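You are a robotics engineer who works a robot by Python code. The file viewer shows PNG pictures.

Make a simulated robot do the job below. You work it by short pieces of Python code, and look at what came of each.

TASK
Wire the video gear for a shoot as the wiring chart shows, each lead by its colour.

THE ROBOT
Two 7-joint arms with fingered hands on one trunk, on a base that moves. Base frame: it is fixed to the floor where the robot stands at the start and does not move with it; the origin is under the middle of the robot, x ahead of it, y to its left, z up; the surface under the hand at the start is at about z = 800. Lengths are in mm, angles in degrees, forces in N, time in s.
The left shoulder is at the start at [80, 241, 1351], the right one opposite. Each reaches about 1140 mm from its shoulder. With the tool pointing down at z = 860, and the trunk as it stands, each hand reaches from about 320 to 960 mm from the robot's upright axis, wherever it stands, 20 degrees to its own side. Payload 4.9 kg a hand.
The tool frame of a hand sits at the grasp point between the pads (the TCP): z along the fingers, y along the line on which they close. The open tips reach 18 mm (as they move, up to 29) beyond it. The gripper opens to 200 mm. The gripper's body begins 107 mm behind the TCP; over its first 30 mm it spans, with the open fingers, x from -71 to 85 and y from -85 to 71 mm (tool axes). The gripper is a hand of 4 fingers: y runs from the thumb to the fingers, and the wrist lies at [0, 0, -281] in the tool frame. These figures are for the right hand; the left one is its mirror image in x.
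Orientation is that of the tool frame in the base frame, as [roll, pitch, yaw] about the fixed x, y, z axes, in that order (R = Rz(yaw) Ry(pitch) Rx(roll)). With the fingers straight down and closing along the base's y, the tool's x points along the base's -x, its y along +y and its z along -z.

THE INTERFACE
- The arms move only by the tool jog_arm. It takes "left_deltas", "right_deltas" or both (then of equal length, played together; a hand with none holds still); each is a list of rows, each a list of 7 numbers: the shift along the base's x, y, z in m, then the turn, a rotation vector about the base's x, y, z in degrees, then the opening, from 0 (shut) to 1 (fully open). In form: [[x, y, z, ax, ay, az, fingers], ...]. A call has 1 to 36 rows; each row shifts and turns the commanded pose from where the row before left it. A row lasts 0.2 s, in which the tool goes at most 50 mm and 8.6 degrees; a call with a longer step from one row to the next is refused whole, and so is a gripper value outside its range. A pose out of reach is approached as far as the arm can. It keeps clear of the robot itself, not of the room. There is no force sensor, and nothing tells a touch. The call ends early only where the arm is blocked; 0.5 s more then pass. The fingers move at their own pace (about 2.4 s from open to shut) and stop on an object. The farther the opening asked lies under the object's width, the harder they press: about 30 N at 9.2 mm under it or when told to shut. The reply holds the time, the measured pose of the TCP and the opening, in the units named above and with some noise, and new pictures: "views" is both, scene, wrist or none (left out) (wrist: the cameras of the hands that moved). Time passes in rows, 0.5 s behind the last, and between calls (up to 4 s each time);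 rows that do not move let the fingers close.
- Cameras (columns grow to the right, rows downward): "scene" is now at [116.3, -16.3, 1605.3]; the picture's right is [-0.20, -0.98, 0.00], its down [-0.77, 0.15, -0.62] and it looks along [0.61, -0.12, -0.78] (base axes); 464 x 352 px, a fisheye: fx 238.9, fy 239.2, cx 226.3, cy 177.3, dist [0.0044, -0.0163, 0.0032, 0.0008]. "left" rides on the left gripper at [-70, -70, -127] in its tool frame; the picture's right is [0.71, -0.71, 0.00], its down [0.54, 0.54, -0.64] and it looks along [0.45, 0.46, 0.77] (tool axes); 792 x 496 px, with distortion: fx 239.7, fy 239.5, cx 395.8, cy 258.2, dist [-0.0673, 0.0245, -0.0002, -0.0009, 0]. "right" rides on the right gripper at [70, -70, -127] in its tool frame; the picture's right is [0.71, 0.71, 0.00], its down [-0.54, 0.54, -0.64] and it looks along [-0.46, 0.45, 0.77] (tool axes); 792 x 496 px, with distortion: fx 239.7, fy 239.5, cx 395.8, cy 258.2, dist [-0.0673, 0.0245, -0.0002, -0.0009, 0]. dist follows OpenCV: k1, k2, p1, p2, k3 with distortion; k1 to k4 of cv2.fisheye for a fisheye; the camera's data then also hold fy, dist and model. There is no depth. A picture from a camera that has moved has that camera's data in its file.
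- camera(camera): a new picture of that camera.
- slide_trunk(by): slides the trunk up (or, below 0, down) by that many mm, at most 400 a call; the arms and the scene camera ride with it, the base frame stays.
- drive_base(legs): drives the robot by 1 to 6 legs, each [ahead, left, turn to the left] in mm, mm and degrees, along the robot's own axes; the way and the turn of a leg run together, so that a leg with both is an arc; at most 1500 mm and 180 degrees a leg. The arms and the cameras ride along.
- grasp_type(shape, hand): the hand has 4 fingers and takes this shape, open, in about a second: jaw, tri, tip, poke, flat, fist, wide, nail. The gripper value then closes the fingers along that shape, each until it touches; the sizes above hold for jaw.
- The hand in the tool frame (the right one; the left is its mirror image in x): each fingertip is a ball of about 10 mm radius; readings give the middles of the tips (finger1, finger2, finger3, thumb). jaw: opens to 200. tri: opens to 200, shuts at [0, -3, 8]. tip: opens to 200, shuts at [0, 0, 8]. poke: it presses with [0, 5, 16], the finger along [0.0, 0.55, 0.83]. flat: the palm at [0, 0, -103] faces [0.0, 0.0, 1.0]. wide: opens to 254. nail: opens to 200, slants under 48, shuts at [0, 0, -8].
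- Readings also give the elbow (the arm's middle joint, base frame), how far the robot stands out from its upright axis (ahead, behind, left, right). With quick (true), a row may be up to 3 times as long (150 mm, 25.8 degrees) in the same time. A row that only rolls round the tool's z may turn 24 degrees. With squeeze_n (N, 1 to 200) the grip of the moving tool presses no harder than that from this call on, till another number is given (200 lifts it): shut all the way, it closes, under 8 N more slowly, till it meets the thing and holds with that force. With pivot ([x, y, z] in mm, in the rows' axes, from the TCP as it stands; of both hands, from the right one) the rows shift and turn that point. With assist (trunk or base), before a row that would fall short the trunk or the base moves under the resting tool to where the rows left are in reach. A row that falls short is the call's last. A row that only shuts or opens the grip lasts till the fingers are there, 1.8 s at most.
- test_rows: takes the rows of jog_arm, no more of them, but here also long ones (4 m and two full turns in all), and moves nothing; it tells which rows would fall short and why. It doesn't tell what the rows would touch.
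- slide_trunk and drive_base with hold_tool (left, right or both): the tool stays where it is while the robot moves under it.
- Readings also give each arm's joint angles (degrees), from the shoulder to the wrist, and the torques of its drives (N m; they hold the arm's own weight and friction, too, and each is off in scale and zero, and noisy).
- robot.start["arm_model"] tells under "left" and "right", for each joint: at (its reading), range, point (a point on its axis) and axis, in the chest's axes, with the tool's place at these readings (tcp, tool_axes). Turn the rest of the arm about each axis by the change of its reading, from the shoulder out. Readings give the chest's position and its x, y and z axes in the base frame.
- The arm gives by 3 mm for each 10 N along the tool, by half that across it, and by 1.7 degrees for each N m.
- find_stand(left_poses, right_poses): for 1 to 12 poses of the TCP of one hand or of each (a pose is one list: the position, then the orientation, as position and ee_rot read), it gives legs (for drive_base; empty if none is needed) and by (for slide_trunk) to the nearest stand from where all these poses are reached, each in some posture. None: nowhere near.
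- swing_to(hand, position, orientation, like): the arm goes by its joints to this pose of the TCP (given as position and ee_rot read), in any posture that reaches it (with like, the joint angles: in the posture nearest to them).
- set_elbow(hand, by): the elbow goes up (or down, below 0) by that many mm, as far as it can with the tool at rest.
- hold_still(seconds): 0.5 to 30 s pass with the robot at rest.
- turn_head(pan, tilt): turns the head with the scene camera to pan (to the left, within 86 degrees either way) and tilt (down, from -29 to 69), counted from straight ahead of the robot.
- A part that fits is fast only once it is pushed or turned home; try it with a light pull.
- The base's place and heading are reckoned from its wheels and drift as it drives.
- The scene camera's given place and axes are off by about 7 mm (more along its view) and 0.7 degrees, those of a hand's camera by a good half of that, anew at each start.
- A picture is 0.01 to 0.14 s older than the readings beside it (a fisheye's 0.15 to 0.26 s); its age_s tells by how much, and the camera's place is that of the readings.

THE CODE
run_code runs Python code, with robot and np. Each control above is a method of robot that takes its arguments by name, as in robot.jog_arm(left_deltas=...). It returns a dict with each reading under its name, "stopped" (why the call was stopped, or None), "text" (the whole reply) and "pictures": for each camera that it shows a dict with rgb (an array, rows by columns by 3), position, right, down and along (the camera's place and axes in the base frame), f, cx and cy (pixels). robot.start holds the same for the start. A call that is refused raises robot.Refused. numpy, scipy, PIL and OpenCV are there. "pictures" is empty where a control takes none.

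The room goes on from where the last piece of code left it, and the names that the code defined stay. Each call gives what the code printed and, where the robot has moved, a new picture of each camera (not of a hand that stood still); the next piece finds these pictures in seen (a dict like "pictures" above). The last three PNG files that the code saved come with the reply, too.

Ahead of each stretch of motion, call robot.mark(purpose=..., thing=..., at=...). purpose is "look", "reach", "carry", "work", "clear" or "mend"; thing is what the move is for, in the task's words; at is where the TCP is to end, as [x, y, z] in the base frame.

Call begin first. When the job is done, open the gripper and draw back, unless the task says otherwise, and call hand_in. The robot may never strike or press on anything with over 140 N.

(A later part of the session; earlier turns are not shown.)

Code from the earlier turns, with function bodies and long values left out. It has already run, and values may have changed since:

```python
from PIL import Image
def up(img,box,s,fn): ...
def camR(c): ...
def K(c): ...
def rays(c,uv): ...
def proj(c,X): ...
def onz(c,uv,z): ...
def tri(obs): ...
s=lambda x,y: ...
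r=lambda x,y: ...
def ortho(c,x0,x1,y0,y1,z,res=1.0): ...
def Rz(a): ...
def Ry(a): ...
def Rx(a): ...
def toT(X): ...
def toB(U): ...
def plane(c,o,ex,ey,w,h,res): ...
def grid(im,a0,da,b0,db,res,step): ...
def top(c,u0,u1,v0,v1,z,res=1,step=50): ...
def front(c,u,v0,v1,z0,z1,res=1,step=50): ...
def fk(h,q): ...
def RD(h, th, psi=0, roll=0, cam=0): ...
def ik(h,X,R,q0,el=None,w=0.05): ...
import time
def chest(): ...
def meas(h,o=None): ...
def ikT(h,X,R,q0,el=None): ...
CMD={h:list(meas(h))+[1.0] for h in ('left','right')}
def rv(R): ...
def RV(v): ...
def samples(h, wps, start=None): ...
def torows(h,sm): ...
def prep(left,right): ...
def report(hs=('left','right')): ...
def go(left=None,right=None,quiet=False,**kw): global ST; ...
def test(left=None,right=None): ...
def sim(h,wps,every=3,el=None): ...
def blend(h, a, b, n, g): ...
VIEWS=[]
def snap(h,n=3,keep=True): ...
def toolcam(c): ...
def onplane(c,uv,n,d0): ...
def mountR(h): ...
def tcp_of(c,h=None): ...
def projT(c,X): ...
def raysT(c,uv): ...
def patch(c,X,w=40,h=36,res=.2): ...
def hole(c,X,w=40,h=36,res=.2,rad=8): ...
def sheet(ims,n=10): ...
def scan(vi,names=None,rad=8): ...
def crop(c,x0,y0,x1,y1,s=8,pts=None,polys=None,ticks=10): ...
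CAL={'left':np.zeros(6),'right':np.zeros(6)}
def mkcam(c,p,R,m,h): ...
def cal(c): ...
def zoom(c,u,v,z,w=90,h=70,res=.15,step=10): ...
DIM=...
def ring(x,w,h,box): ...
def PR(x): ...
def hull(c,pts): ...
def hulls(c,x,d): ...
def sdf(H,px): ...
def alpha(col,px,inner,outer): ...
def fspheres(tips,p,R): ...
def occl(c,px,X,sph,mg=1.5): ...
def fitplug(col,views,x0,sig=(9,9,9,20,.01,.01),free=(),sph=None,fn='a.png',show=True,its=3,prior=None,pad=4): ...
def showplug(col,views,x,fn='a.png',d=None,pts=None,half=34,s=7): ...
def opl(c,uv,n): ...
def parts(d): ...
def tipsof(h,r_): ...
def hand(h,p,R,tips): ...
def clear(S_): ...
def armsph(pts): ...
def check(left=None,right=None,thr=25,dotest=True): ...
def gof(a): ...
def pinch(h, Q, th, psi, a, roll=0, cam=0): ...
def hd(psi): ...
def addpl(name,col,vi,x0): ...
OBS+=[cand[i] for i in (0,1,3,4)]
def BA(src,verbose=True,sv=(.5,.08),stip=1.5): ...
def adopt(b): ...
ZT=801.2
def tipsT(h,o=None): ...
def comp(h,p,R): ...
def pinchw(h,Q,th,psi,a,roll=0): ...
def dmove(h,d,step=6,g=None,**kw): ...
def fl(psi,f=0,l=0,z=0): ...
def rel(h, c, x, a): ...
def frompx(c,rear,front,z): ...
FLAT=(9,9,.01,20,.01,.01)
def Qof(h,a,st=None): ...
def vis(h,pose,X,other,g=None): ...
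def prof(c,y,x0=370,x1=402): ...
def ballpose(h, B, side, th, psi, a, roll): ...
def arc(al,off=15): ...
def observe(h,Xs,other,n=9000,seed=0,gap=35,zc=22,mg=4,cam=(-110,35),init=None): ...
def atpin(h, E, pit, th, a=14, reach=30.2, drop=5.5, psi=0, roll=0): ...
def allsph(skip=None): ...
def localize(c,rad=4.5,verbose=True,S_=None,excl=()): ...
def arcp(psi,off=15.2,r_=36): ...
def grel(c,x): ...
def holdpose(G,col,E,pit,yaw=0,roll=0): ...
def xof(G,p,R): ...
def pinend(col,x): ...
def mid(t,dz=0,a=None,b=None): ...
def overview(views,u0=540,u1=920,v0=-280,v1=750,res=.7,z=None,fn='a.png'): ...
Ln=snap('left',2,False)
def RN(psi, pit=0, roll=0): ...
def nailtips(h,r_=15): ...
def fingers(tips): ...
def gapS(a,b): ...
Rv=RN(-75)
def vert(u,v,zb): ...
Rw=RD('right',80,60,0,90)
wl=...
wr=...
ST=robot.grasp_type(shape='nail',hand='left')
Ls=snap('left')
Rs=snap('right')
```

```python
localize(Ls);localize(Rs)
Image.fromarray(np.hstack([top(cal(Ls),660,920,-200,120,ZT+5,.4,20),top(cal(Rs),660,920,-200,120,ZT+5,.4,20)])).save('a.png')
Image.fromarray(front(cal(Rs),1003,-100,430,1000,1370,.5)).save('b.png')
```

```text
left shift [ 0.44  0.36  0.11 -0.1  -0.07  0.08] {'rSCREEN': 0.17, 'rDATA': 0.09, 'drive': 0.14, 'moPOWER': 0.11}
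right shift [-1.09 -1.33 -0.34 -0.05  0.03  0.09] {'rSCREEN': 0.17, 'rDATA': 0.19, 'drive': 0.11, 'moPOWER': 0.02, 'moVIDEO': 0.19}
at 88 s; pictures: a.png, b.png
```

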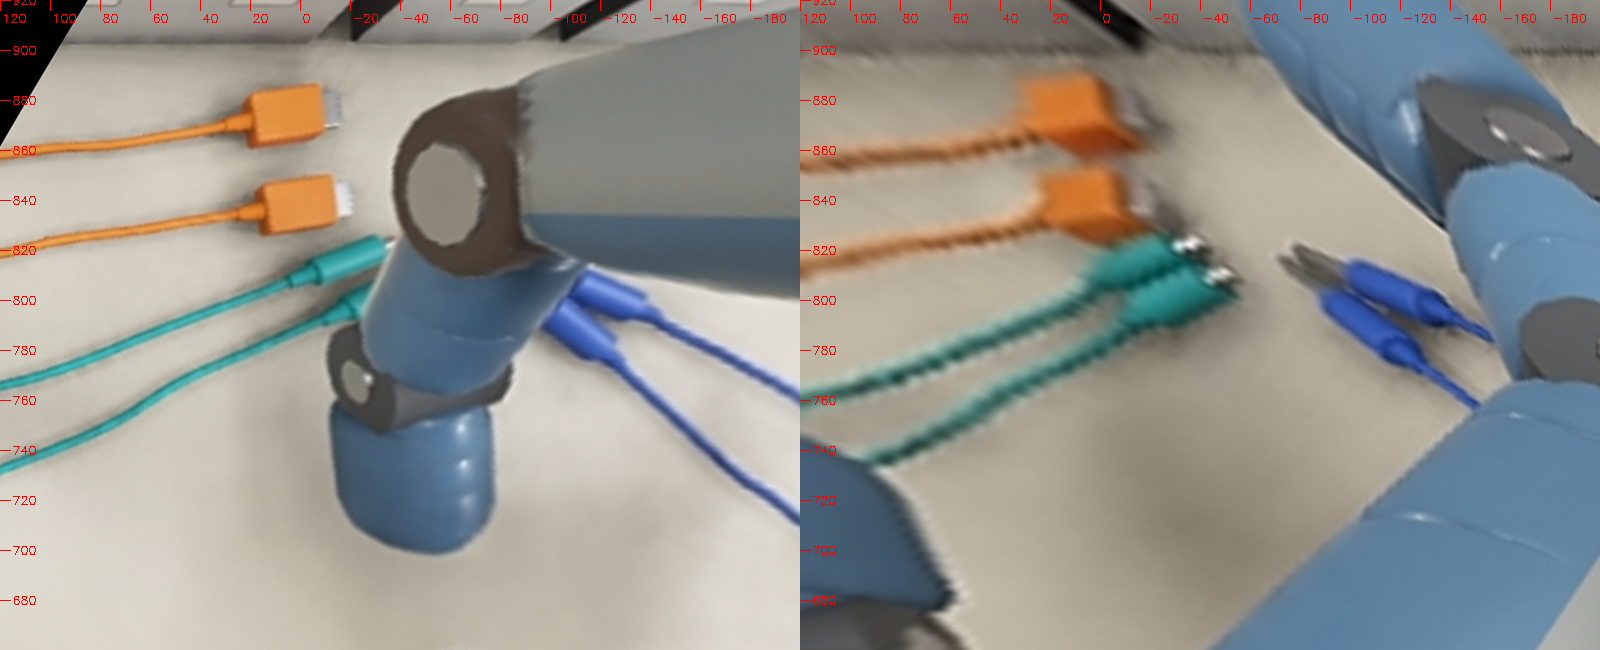

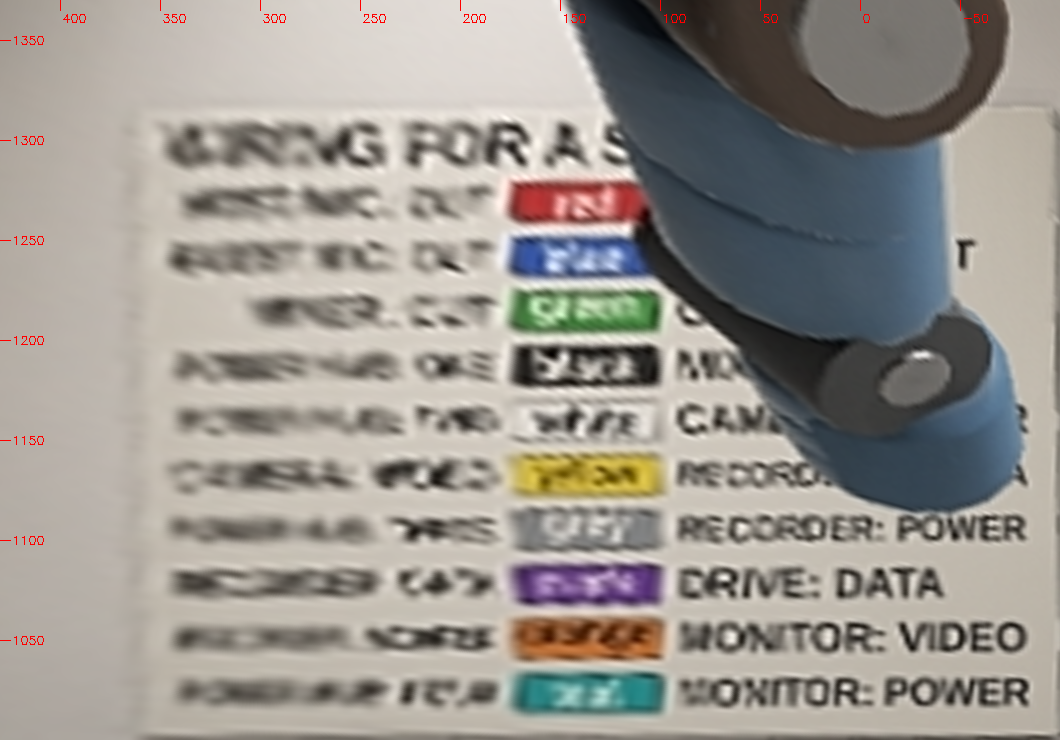

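```python
xa=fitplug('teal',[Ls],[816,-19,ZT+5.5,-70,0,0],sig=FLAT,show=False)
xb=fitplug('teal',[Ls,Rs],[803,-34,ZT+5.5,-65,0,0],sig=(4,4,.01,8,.01,.01),fn='b.png');print(xa,xb)
def tipsof(h,r_,shape=None):
    shape=shape or ST[h+'_shape']
    if shape=='nail':
        r0=np.max(r_);t=nailtips(h,r0);t[[1,3],2]=np.interp(r0,[30,36],[-8,8]);return t
    r_=np.broadcast_to(r_,4);s_=1 if h=='right' else -1
    return np.array([[s_*r_[0],0,8],[0,r_[1],8],[-s_*r_[2],0,8],[0,-r_[3],8]],float)
ps=-67;B0=xb[:3]-hd(ps)*3;off=Ls['tcp'][0]-CMD['left'][0];print(off)
def nl(l,zb,f=0): return np.r_[(B0+fl(ps,f,l-21))[:2],ZT+zb-8]-off   # far tip centre l to the left of the plug, zb over the table
wl=[(nl(10,45),RN(ps),None,35),(nl(10,19),None,None,12),(nl(-25,18),None,None,10),(nl(-50,14),None,None,10),(nl(-44,22,10),RN(-75),None,10)]
check(wl,None,thr=15,dotest=False)
robot.mark(purpose="reach",thing="teal lead, first plug",at=toB(wl[-1][0]).tolist())
go(wl);Lt=snap('left');localize(Lt);up(Lt['rgb'],(290,150,510,320),5,'a.png')
```

```text
[815.97 -17.99 806.7  -69.33   0.    -0.  ] [802.86 -29.49 806.7  -61.31   0.     0.  ]
[ 0.78 -0.65  0.41]
{'hands': (82.8, 14.0), ('left', 'table'): (4.5, 12.0, 18.0)}
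left qmin [  24.   66. -106.  101.   63.  -96.  -81.    0.] qmax [ 37.  67. -96. 118.  66. -82. -71.   0.] end [  24.   67. -105.  106.   63.  -83.  -78.    0.]
left pos [746.65 -61.49 816.9 ] err [ 1.67 -0.8   2.11] rot [ 0.44 -0.09  0.1 ] gap 21.6 q [ 25.8  59.1 -99.  106.3  57.7 -91.2 -81.8] el [ 656.24  343.11 1113.4 ]
left shift [-0.59  0.91 -0.67 -0.05  0.02  0.01] {'moPOWER': 0.13, 'moVIDEO': 0.14}
at 91 s; pictures: scene, left, b.png, a.png
```

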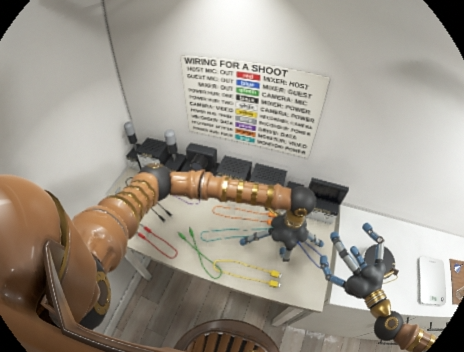

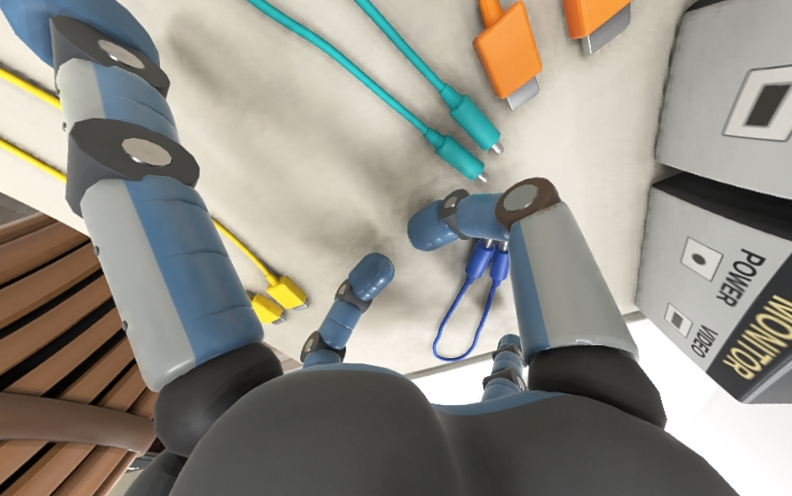

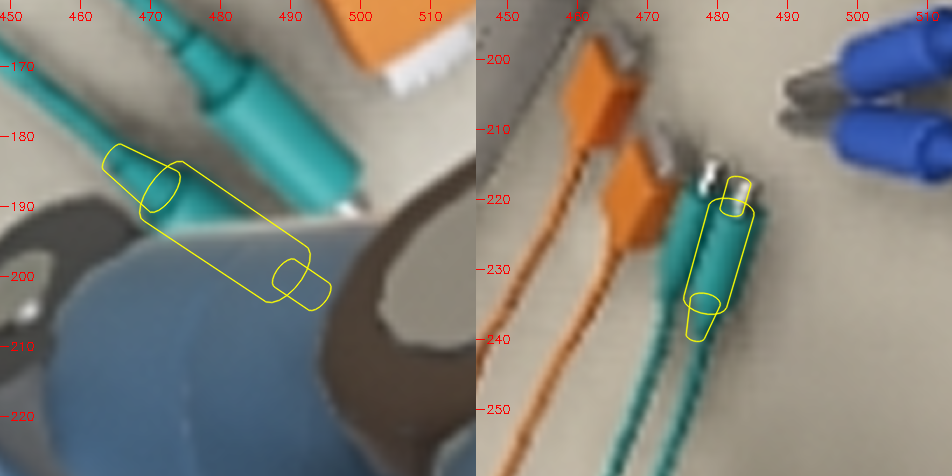

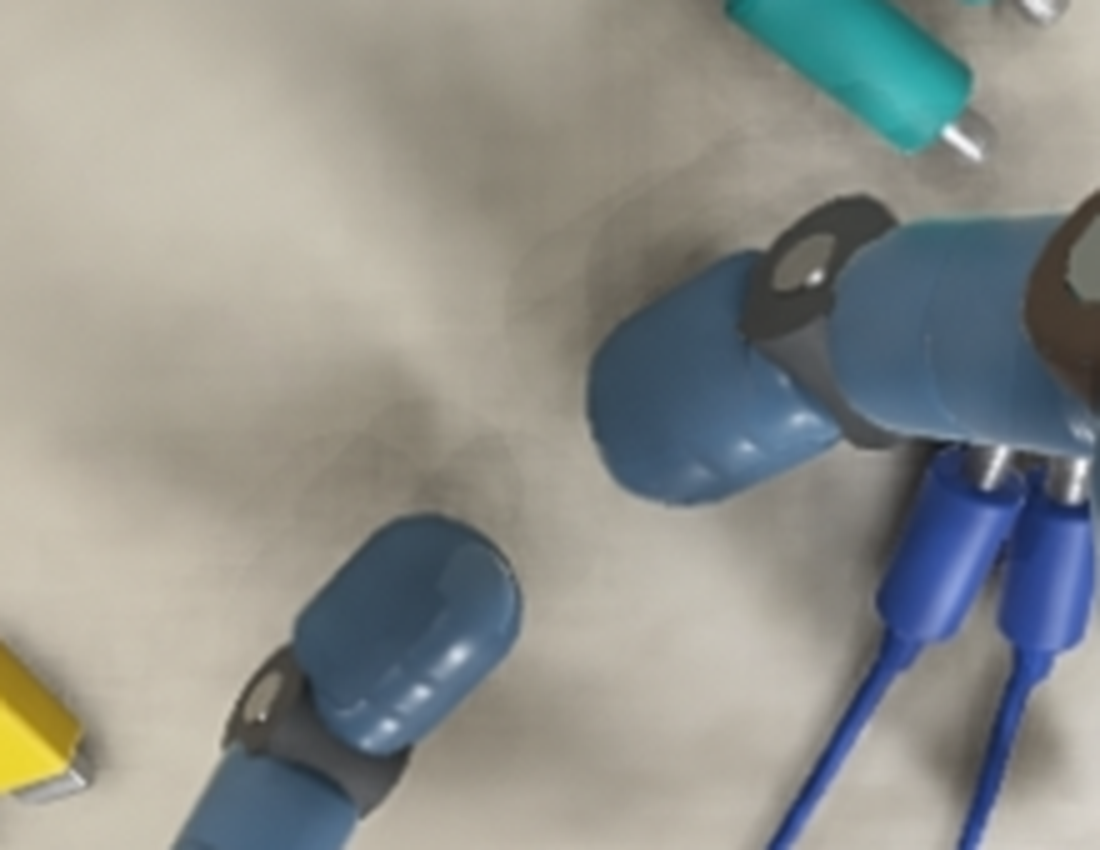

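```python
xa=fitplug('teal',[Lt],frompx(Lt,(460,105),(490,140),ZT+5.5),sig=FLAT,show=False)
xb=fitplug('teal',[Lt],frompx(Lt,(442,145),(478,172),ZT+5.5),sig=FLAT,show=False);print(xa,xb,Rz(-xb[3])@(xa[:3]-xb[:3]))
Image.fromarray(crop(Lt,400,70,540,210,6,polys=hulls(cal(Lt),xa,DIM['dc'])+hulls(cal(Lt),xb,DIM['dc']))).save('a.png')
Image.fromarray(top(cal(Lt),700,900,-200,80,ZT+5,.3,20)).save('b.png')
```

```text
[815.64 -17.72 806.7  -69.19  -0.     0.  ] [802.26 -30.46 806.7  -64.24  -0.    -0.  ] [-5.67 17.59  0.  ]
at 91 s; pictures: a.png, b.png
```

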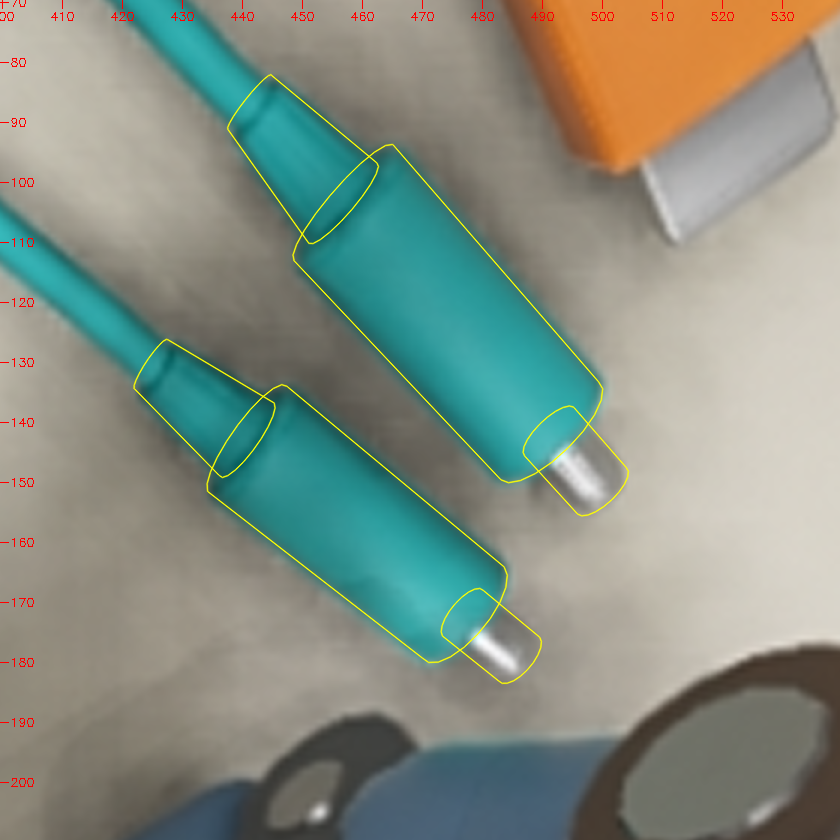

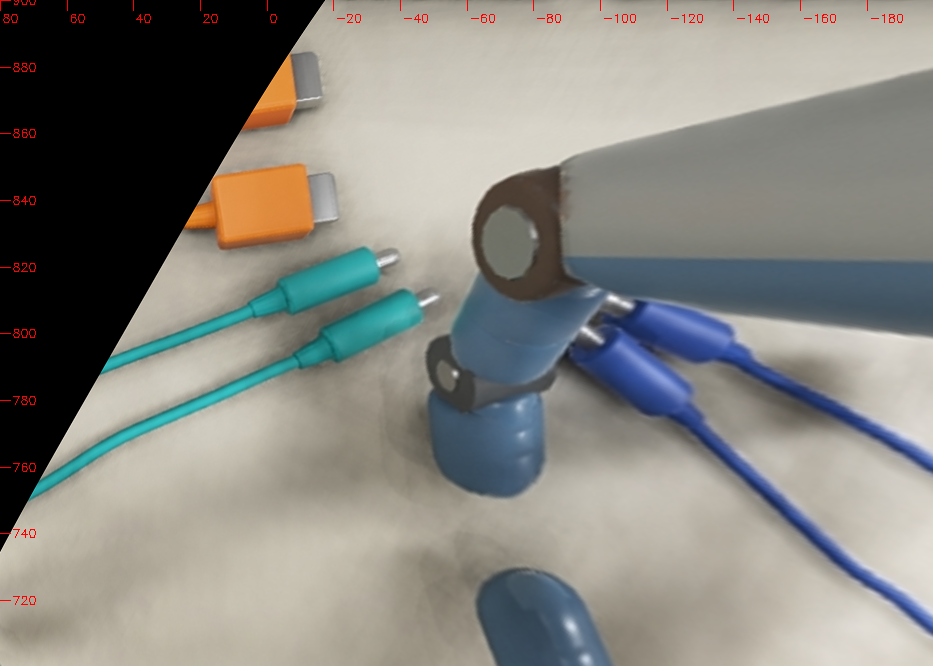

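```python
ps=xb[3];Fc=xb[:3]+hd(ps)*13.85;off=Lt['tcp'][0]-CMD['left'][0];print(off)
def nq(f,l,zb): return np.r_[(Fc+fl(ps,f,l))[:2],ZT+zb-8]-off
wl=[(nq(16,-5,28),RN(ps),None,25),(nq(16,-5,12),None,None,8),(nq(-4,-5,12),None,None,5),(nq(-4,1.5,12),None,None,4),(nq(-4,0,10.5),None,None,4)]
check(wl,None,thr=15,dotest=False)
go(wl);print(ST['left_fingertips']);Lt=snap('left');localize(Lt)
x=fitplug('teal',[Lt],xb,sig=FLAT,show=False);print(x,Lt['tcp'][0],Rz(-ps)@(x[:3]+hd(x[3])*13.85-Lt['tcp'][0]))
Image.fromarray(crop(Lt,330,160,490,300,6,polys=hulls(cal(Lt),x,DIM['dc']))).save('a.png')
```

```text
[1.09 0.1  1.45]
{('left', 'table'): (-1.3, 11.0, 18.0), 'hands': (91.7, 0.0), ('left', 'drive'): (14.3, 2.0, 66.0)}
left qmin [ 23.  58. -97.  95.  58. -91. -82.   0.] qmax [ 27.  59. -92. 103.  58. -89. -80.   0.] end [ 27.  58. -96.  97.  58. -89. -81.   0.]
left pos [803.92 -39.57 805.7 ] err [-1.53 -0.13  3.45] rot [ 0.18 -0.14  0.04] gap 21.6 q [ 26.8  58.5 -96.   98.7  57.8 -89.4 -80. ] el [ 656.29  350.82 1114.8 ]
[[-146.5, 0.2, -12.4], [0.1, 20.2, -8.3], [145.9, -0.4, -13.7], [0.5, -20.9, -7.3]]
left shift [ 0.04  1.55 -0.33 -0.01  0.01  0.02] {'rDATA': 0.02}
[801.81 -29.94 806.7  -64.87  -0.    -0.  ] [803.96 -38.01 805.37] [5.64 1.42 1.33]
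at 94 s; pictures: scene, left, a.png
```

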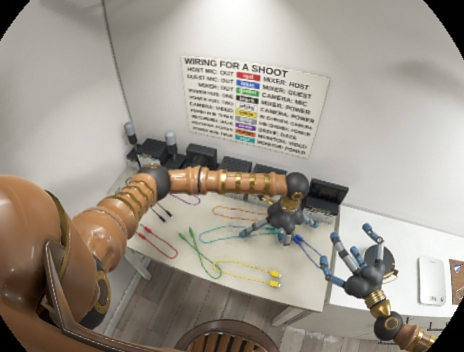

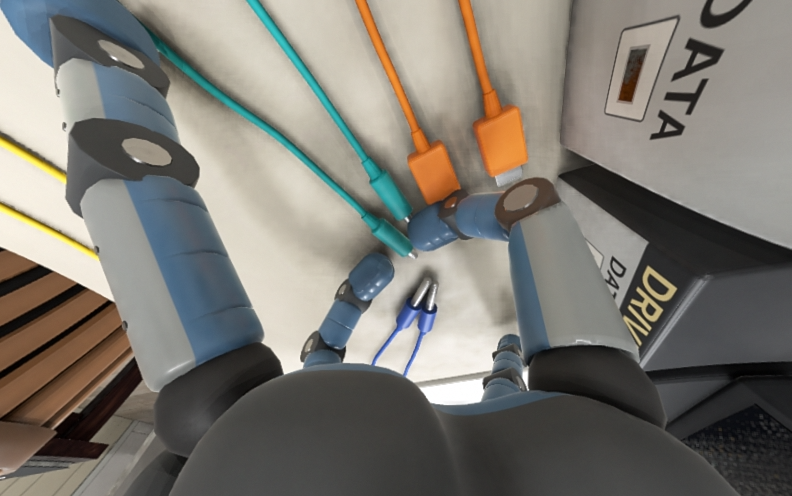

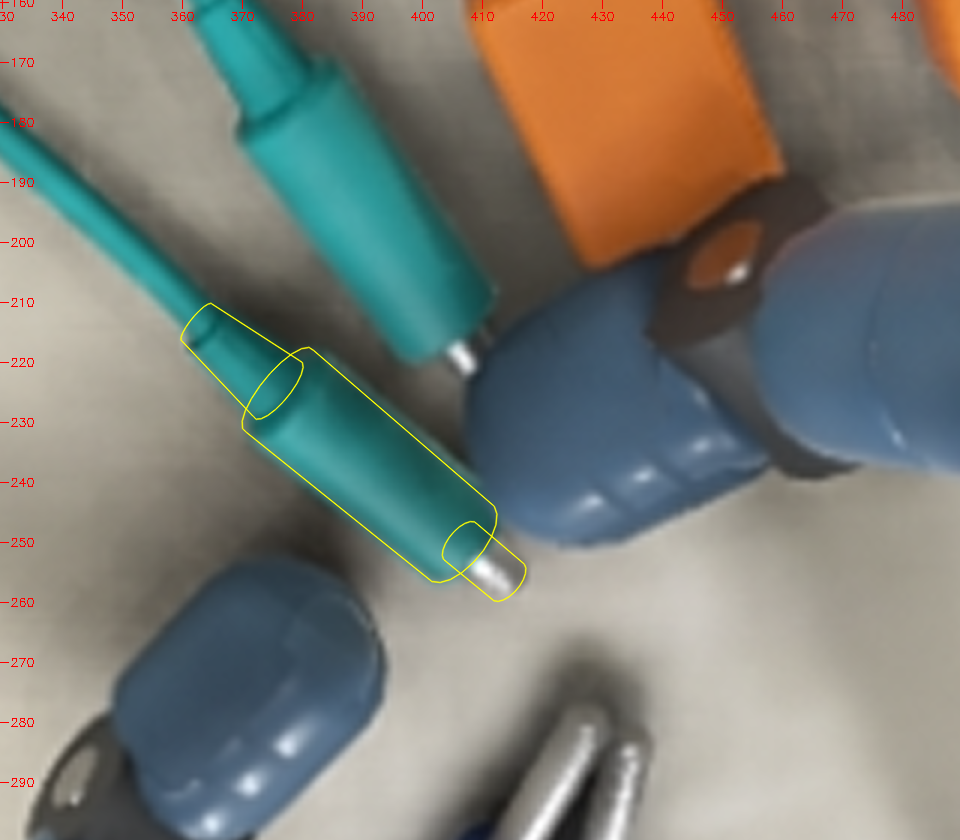

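```python
dmove('left',fl(ps,1.8,1,-2.5));print(ST['left_fingertips'],ST['left_joint torques'])
Lu=snap('left',2)
go([(None,None,0)],None,squeeze_n=5);print(ST['left_fingertips'],ST['time_s'])
Lv=snap('left',2)
robot.mark(purpose="carry",thing="teal lead, first plug",at=toB([730,60,950]).tolist())
dmove('left',[0,0,32],8);print(ST['left_fingertips'])
Lw=snap('left',2)
Image.fromarray(np.hstack([crop(c,340,190,450,300,5) for c in (Lu,Lv,Lw)])).save('a.png')
```

```text
left pos [807.04 -41.08 802.9 ] err [-0.09 -0.45  3.15] rot [ 0.18 -0.14  0.04] gap 21.4 q [ 26.4  58.5 -96.   98.   57.7 -89.1 -80.3] el [ 654.41  345.97 1116.2 ]
[[-146.5, 0.2, -12.4], [0.1, 20.2, -8.3], [145.9, -0.4, -13.7], [0.5, -20.9, -7.3]] [1.74, 22.87, 15.29, 5.24, -0.03, -0.21, 0.04]
left pos [806.15 -39.98 801.2 ] err [-0.98  0.64  1.45] rot [ 0.18 -0.14  0.04] gap 7.1 q [ 26.5  58.4 -96.   98.   57.7 -89.1 -80.2] el [ 654.41  345.97 1116.2 ]
[[-142.0, -0.2, -11.0], [-0.2, 12.9, -7.6], [141.1, 0.5, -8.8], [0.3, -13.0, -8.1]] 95.9
left pos [806.39 -41.35 834.8 ] err [-0.74 -0.73  3.05] rot [ 0.13 -0.27  0.04] gap 6.6 q [ 26.4  60.5 -94.4 100.6  59.9 -91.3 -78.8] el [ 661.55  350.01 1128.3 ]
[[-120.8, 0.9, 3.3], [-0.2, 12.9, -7.6], [121.3, -0.1, 2.8], [0.3, -13.0, -8.1]]
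at 97 s; pictures: scene, left, a.png
```

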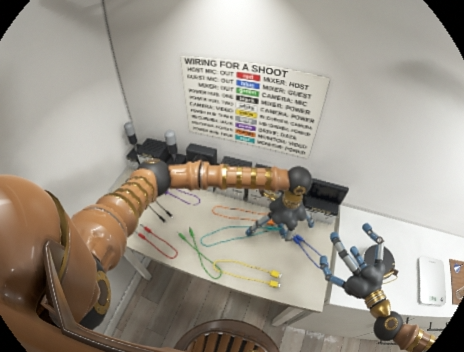

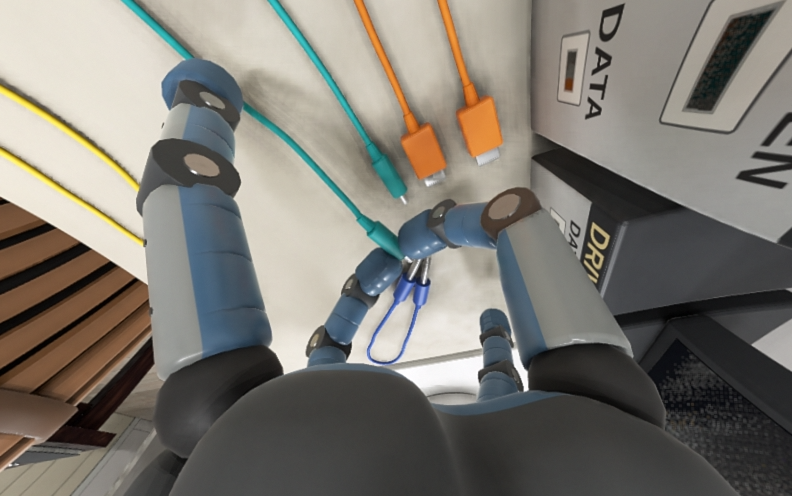

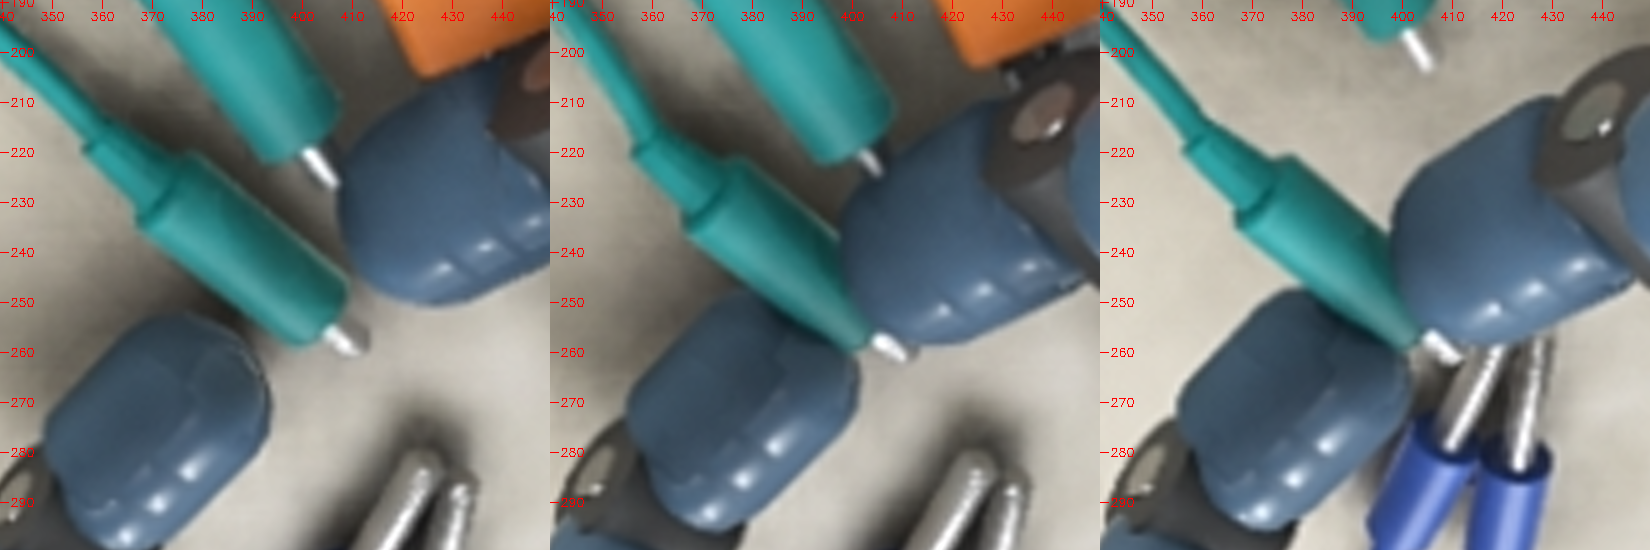

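```python
ims=[]
for i in range(3):
    ST=robot.hold_still(seconds=.7);print(ST['time_s'],ST['left_fingertips'],ST['left_finger_gap']);c=snap('left',1,False);ims.append(crop(c,340,190,450,300,5))
Image.fromarray(np.hstack(ims)).save('a.png')
```

```text
97.9 [[-120.8, 0.9, 3.3], [-0.2, 12.9, -7.6], [121.3, -0.1, 2.8], [0.3, -13.0, -8.1]] 6.6
98.6 [[-120.8, 0.9, 3.3], [-0.2, 12.9, -7.6], [121.3, -0.1, 2.8], [0.3, -13.0, -8.1]] 6.6
99.3 [[-120.8, 0.9, 3.3], [-0.2, 12.9, -7.6], [121.3, -0.1, 2.8], [0.3, -13.0, -8.1]] 6.6
at 99 s; pictures: scene, a.png
```

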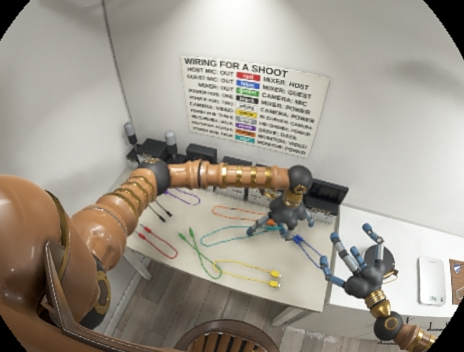

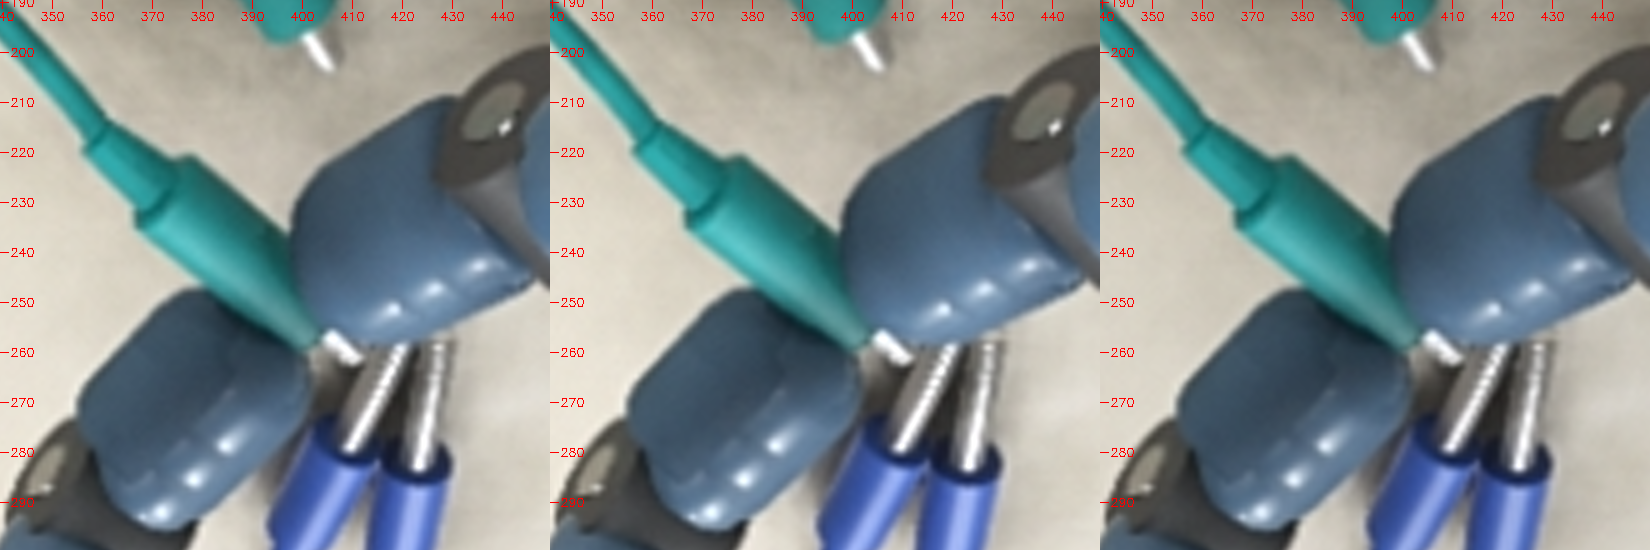

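```python
c=snap('left',2);localize(c);p,R=c['tcp']
x=fitplug('teal',[c],np.r_[p+hd(ps)*(4-13.85)+[0,0,4],ps,0,0],sig=(5,1,5,5,5,.01),fn=None);print(Rz(-ps)@(x[:3]+PR(x)[:,0]*13.85-p),x[3:])
HP=45;F=np.array([735,70,960.]);Rg_=RN(HP,-38)
wl=[(CMD['left'][0]+[-20,20,60],None,0,25),(np.array([755,30,945.]),RN(-10,-10),0,25),(F,Rg_,0,25)]
Rr=RD('right',80,HP,0,90)
wr=[(F-Rr[:,2]*260+[60,-60,20],RD('right',80,35,0,90),.35,25)]
check(wl,wr,thr=30)
```

```text
left shift [ 0.29  1.33 -0.89  0.01 -0.01  0.02] {'rSCREEN': 0.01, 'rDATA': 0.05}
[ 4.15 -1.7   2.91] [-69.18  -6.77   0.  ]
{'hands': (125.9, 2.0), ('left', 'rec'): (17.2, 8.0, 41.0)}
left qmin [  28.   59.  -93.  102.   60. -109.  -79.    0.] qmax [ 51.  60. -83. 110.  99. -94.  11.   0.] end [ 51.  60. -87. 105.  99. -94.  11.   0.]
right qmin [ 104.   74. -147.  144.  -66.  -25.  -42.    0.] qmax [ 107.   74. -147.  147.  -57.  -14.  -31.   42.] end [ 107.   74. -147.  147.  -62.  -14.  -37.   42.]
18 rows: right hand would fall short: row 2, 3, 4, 5 (row 2: joint 1, 3 at its end (1 is at the shoulder); short by 19.0 mm and 1.0 degrees; the last pose is in reach with the trunk moved by 50.0 mm; with assist the robot looks for a place from which the rows are in reach)
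left
at 99 s; pictures: scene
```

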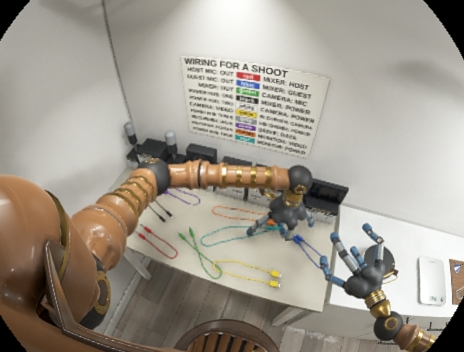

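```python
HP=70;F=np.array([700,255,1020.]);Rg_=RN(HP,-15)
wl=[(CMD['left'][0]+[-30,30,60],None,0,25),(np.array([725,110,980.]),RN(0,-5),0,25),(F,Rg_,0,25)]
Rr=RD('right',100,HP,0,90)
wr=[(np.array([740,-170,990.]),RD('right',85,50,0,90),.35,14,3),(F-Rr[:,2]*170,Rr,.35,25,3)]
check(wl,wr,thr=30)
```

```text
{'hands': (25.7, 18.0)}
left qmin [  28.   59.  -93.  103.   60. -112.  -79.    0.] qmax [ 75.  60. -81. 129.  84. -94.  33.   0.] end [  75.   59.  -81.  129.   84. -108.   33.    0.]
right qmin [  33.   74. -147.  122. -103.  -59.  -19.    0.] qmax [  95.   78. -140.  140.  -72.  -24.   16.    0.] end [  33.   74. -147.  122.  -90.  -59.    3.    0.]
20 rows: every row is in reach
left
at 99 s; pictures: scene
```

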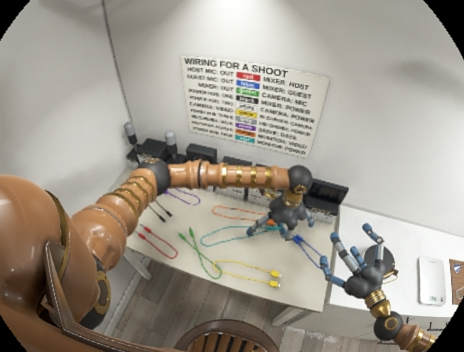

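```python
robot.mark(purpose="carry",thing="teal lead, first plug",at=toB(F).tolist())
go(wl,wr,squeeze_n=8);print(ST['left_fingertips']);Lx=snap('left',2);Rx_=snap('right',2);localize(Lx);localize(Rx_)
Image.fromarray(crop(Lx,320,170,450,300,6)).save('a.png')
```

```text
left pos [ 698.06  255.32 1021.1 ] err [-1.94  0.32  1.1 ] rot [-0.18  0.38 -0.28] gap 5.8 q [ 76.1  72.  -88.6 129.9  89.6 -94.1  34.3] el [ 441.65  620.47 1215.2 ]
right pos [641.41  95.09 992.2 ] err [-1.33 -2.59  1.72] rot [ 0.03 -0.24 -0.02] gap 70.5 q [  61.4   54.4 -139.4  122.2 -115.   -26.3   12.7] el [ 479.94 -556.76 1066.1 ]
[[-115.4, 0.4, 5.3], [-0.2, 12.0, -8.3], [115.4, 0.2, 5.5], [-0.6, -11.6, -7.9]]
left shift [-0.18 -0.58  0.52 -0.09 -0.04 -0.01] {'gmic': 0.06, 'cMIC': 0.04, 'cPOWER': 0.08, 'cVIDEO': 0.15, 'FOUR': 0.09, 'THREE': 0.09, 'rPOWER': 0.13, 'rCAMERA': 0.16, 'rDATA': 0.3}
right shift [-0.88  0.07 -0.81 -0.05  0.06  0.08] {'gmic': 0.17, 'cMIC': 0.07}
at 105 s; pictures: scene, right, left, a.png
```

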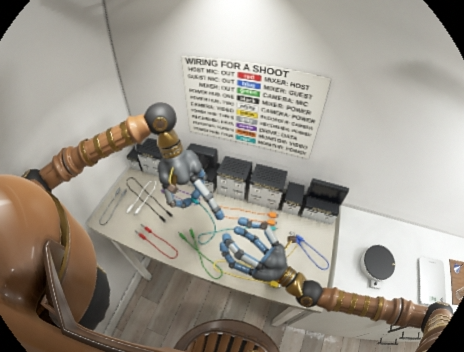

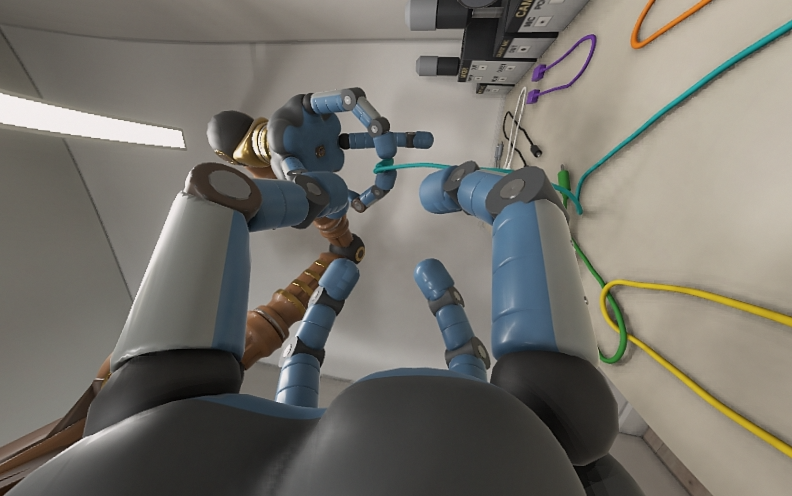

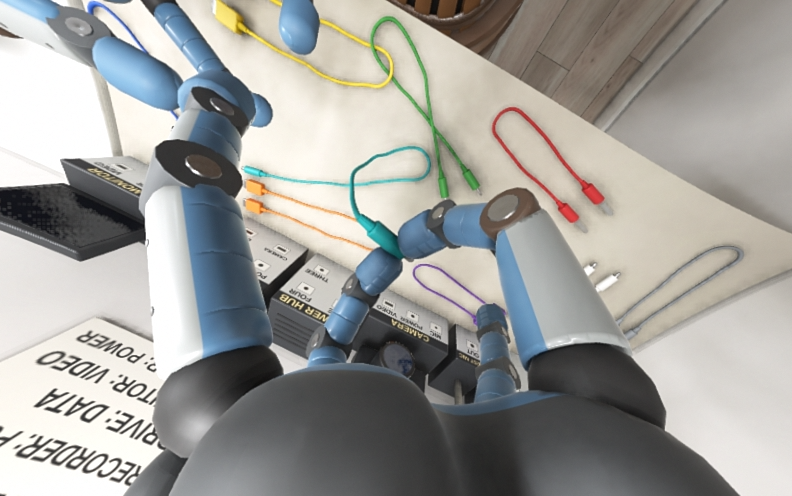

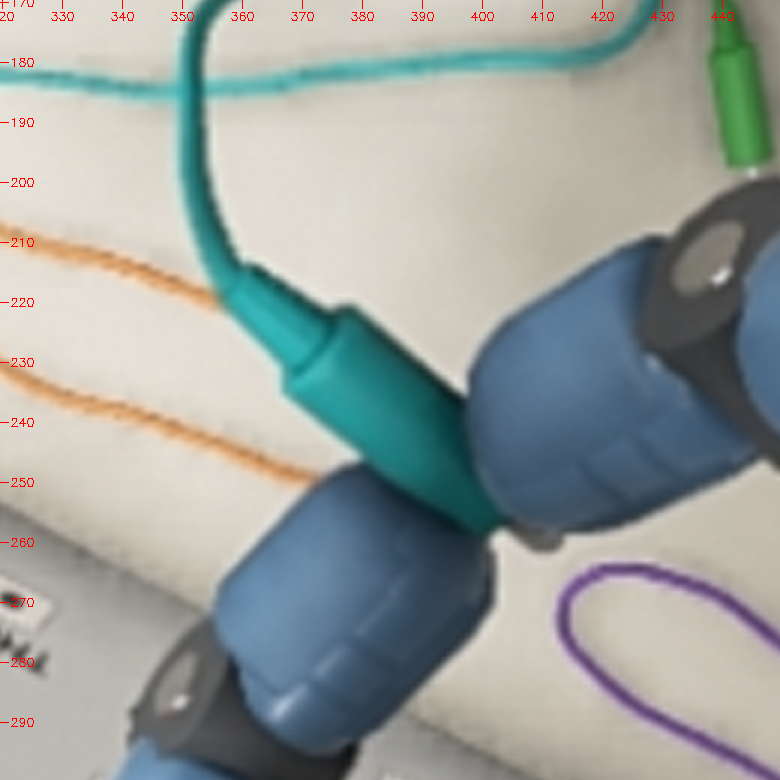

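```python
def gsph(c,h):  # spheres of hand h as they stood for this view
    return fspheres(ST[h+'_fingertips'],*meas(h))
p,R=Lx['tcp'];Gn=(np.array([4-13.85,0,-3.]),np.diag([1.,-1,-1]))
x0=xof(Gn,p,R)
x=fitplug('teal',[Lx,Rx_],x0,sig=(5,5,5,8,8,.01),sph=gsph(Lx,'left'),fn='a.png');G=grel(Lx,x);print(x,G[0],rv(G[1]@Gn[1].T))
for al in (20,25,30):
    Rr=Rz(x[3])@Ry(-x[4]-al)@Ry(-90)@RD('right',0,0,0,90);C=x[:3]-PR(x)[:,0]*8;pr=C-8*Rr[:,2]
    gl=hand('left',p,R,np.array(ST['left_fingertips']))
    print(al,[gapS(gl,hand('right',pr-Rr[:,2]*d,Rr,tipsof('right',r_))) for d,r_ in ((80,45),(40,45),(0,45),(0,25),(0,16))],gapS(gl[np.r_[0:18,36:54]],hand('right',pr,Rr,tipsof('right',16))))
```

```text
[ 696.41  247.41 1026.37   74.76   -4.37    0.23] [-8.38  1.14 -2.62] [-0.86 10.97 -4.96]
20 [(np.float64(6.6), 0, 37), (np.float64(16.9), 2, 45), (np.float64(10.0), 25, 54), (np.float64(3.3), 21, 54), (np.float64(-1.0), 18, 0)] (np.float64(8.5), 0, 51)
25 [(np.float64(10.2), 0, 37), (np.float64(17.3), 1, 44), (np.float64(11.7), 25, 54), (np.float64(2.5), 19, 0), (np.float64(-1.9), 18, 0)] (np.float64(10.5), 0, 51)
30 [(np.float64(15.4), 0, 37), (np.float64(18.1), 0, 44), (np.float64(13.4), 23, 54), (np.float64(1.4), 19, 0), (np.float64(-2.8), 18, 0)] (np.float64(14.0), 0, 50)
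at 105 s; pictures: a.png
```

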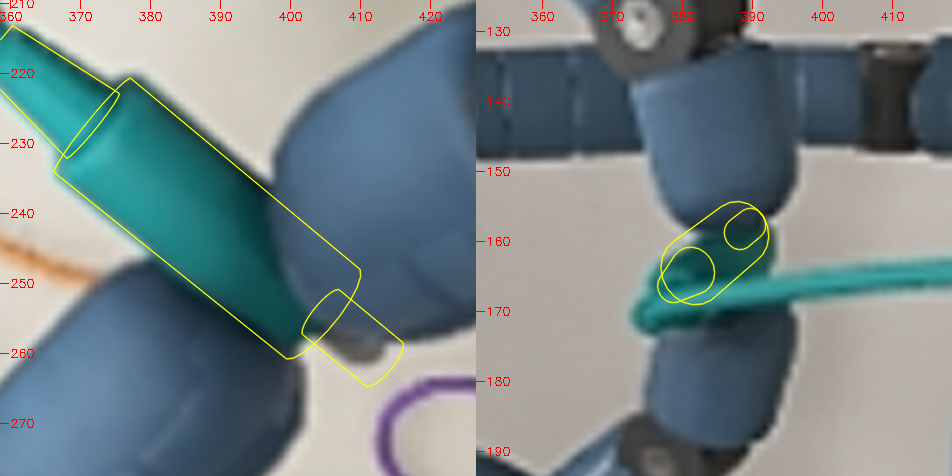

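```python
def rebuild(views):
    global OBS
    idx={id(c):i for i,c in enumerate(VIEWS)}
    for c in views:
        if id(c) in idx and c.get('ob'):
            i=idx[id(c)];OBS=[o for o in OBS if o[0]!=i]+[(i,k,u) for k,u in c['ob']]
def BA2(sv=(.8,.1),stip=1.5,fixsk=False):
    keep={}
    for i,c in enumerate(VIEWS):
        keep[i]=c['tcp'];p0,R0_=c.get('tcp0',c['tcp']);p1,R1=tcp_of(c);c['tcp']=((p0+p1)/2,RV(rv(R1@R0_.T)/2)@R0_)
    try: out=BA('tcp',True,sv,stip)
    finally:
        for i,c in enumerate(VIEWS): c['tcp']=keep[i]
    return out
loc=[c for c in VIEWS if c.get('ob')];print(len(loc));rebuild(loc)
t0=time.time();b2=BA2();print(time.time()-t0);print(CAL)
d=np.array([tcp_of(c)[0]-c.get('tcp0',c['tcp'])[0] for c in VIEWS if c['h']=='right']);print(d.mean(0),d.std(0))
d=np.array([tcp_of(c)[0]-c.get('tcp0',c['tcp'])[0] for c in VIEWS if c['h']=='left']);print(d.mean(0),d.std(0))
```

```text
13
tcp cost 39.3 rms 0.35 tips [-0.56  3.43 -0.32  4.86  1.48  0.52 -0.25  1.26 -1.75 -0.08 -0.58  4.46  0.43 -0.1  -0.43  0.05] 
 {'left': array([ 0.13,  3.15, -0.63, -0.  , -0.09,  0.1 ]), 'right': array([ 3.4 ,  6.89, -0.34, -0.17,  0.08, -0.09])} [904.39   2.39 839.19  55.01   0.78  -1.15 800.35]
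[[29.    0.74  0.11  0.02 -0.02 -0.    0.04]
 [30.   -0.45 -0.18 -0.02  0.01  0.   -0.02]
 [31.    0.18 -0.91  0.5  -0.01 -0.03 -0.04]
 [32.    0.34  0.59  1.05 -0.05  0.03 -0.01]
 [33.    0.16  0.19  1.32 -0.02  0.05  0.04]
 [34.    0.52 -0.52 -0.14 -0.03 -0.04  0.  ]
 [35.   -0.1   0.12 -0.27  0.01  0.02 -0.01]
 [36.   -0.77  0.22 -0.84 -0.    0.03 -0.01]
 [37.   -0.25  0.54 -0.34 -0.01  0.01  0.02]
 [41.    0.06  0.29 -0.51  0.06 -0.03  0.01]
 [42.   -0.64 -0.02  0.39 -0.08 -0.01 -0.09]
 [43.    0.   -0.01  0.   -0.   -0.    0.  ]]
35.92266058921814
{'left': array([ 0.9 ,  3.57, -1.21,  0.07, -0.03, -0.03]), 'right': array([ 2.7 ,  8.03, -0.29, -0.07, -0.01, -0.31])}
[-0.32 -0.7  -1.5 ] [0.89 0.92 0.93]
[-0.12 -0.77 -0.28] [0.69 0.6  0.64]
at 105 s; pictures: none, as the robot has not moved
```

```python
adopt(b2);ZT=800.5
def snap(h,n=2,keep=True,loc=True):
    cs=[robot.camera(camera=h)['pictures'][h] for i in range(n)]
    c=dict(cs[-1]);c['rgb']=np.clip(np.mean([x['rgb'] for x in cs],0)+.5,0,255).astype(np.uint8)
    U,_,Vt=np.linalg.svd(camR(c));R=U@Vt;c['right'],c['down'],c['along']=R.T
    c['raw']=(c['position'].copy(),R.copy());c['h']=h;c['sph']=allsph(h)
    if h!='scene':
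        c['tips']=np.array(ST[h+'_fingertips']);p0,R0_=meas(h);p1,R1=tcp_of(c);c['rd']=(p0,R0_)
        c['tcp']=c['tcp0']=((p0+p1)/2,RV(rv(R1@R0_.T)/2)@R0_);c['cmd']=(CMD[h][0].copy(),CMD[h][1].copy())
        if keep: VIEWS.append(c)
        if loc: localize(c,verbose=False);c['off']=c['tcp'][0]-CMD[h][0];print(h,'off',c['off'],rv(c['tcp'][1]@CMD[h][1].T),len(c.get('ob',[])),'sockets')
    return c
Lx=snap('left');Rx_=snap('right')
def triT(obs):
    X,e=tri([(cal(c),np.array(u,float)) for c,u in obs]);return toT(X),np.round(e,2)
p,R=Lx['tcp']
for a,b in (((358.8,217.8),(375,170.5)),):
    X,e=triT([(Lx,a),(Rx_,b)]);print(X,e,R.T@(X-p))
tp=p+np.array([[0,12,-8],[0,-12,-8],[-115.4,0,5.4],[115.4,0,5.4]])@R.T
Image.fromarray(np.hstack([crop(Rx_,350,120,440,205,9,pts=projT(cal(Rx_),tp)),crop(Lx,345,200,435,285,9,pts=projT(cal(Lx),tp[:2]))])).save('a.png')
```

```text
left off [-1.98 -0.32  1.01] [-0.22  0.27 -0.27] 9 sockets
right off [-1.43 -2.1   1.49] [ 0.   -0.22 -0.02] 2 sockets
[ 687.36  224.53 1032.61] [0.39 0.21] [-33.9    0.41  -2.75]
at 105 s; pictures: a.png
```

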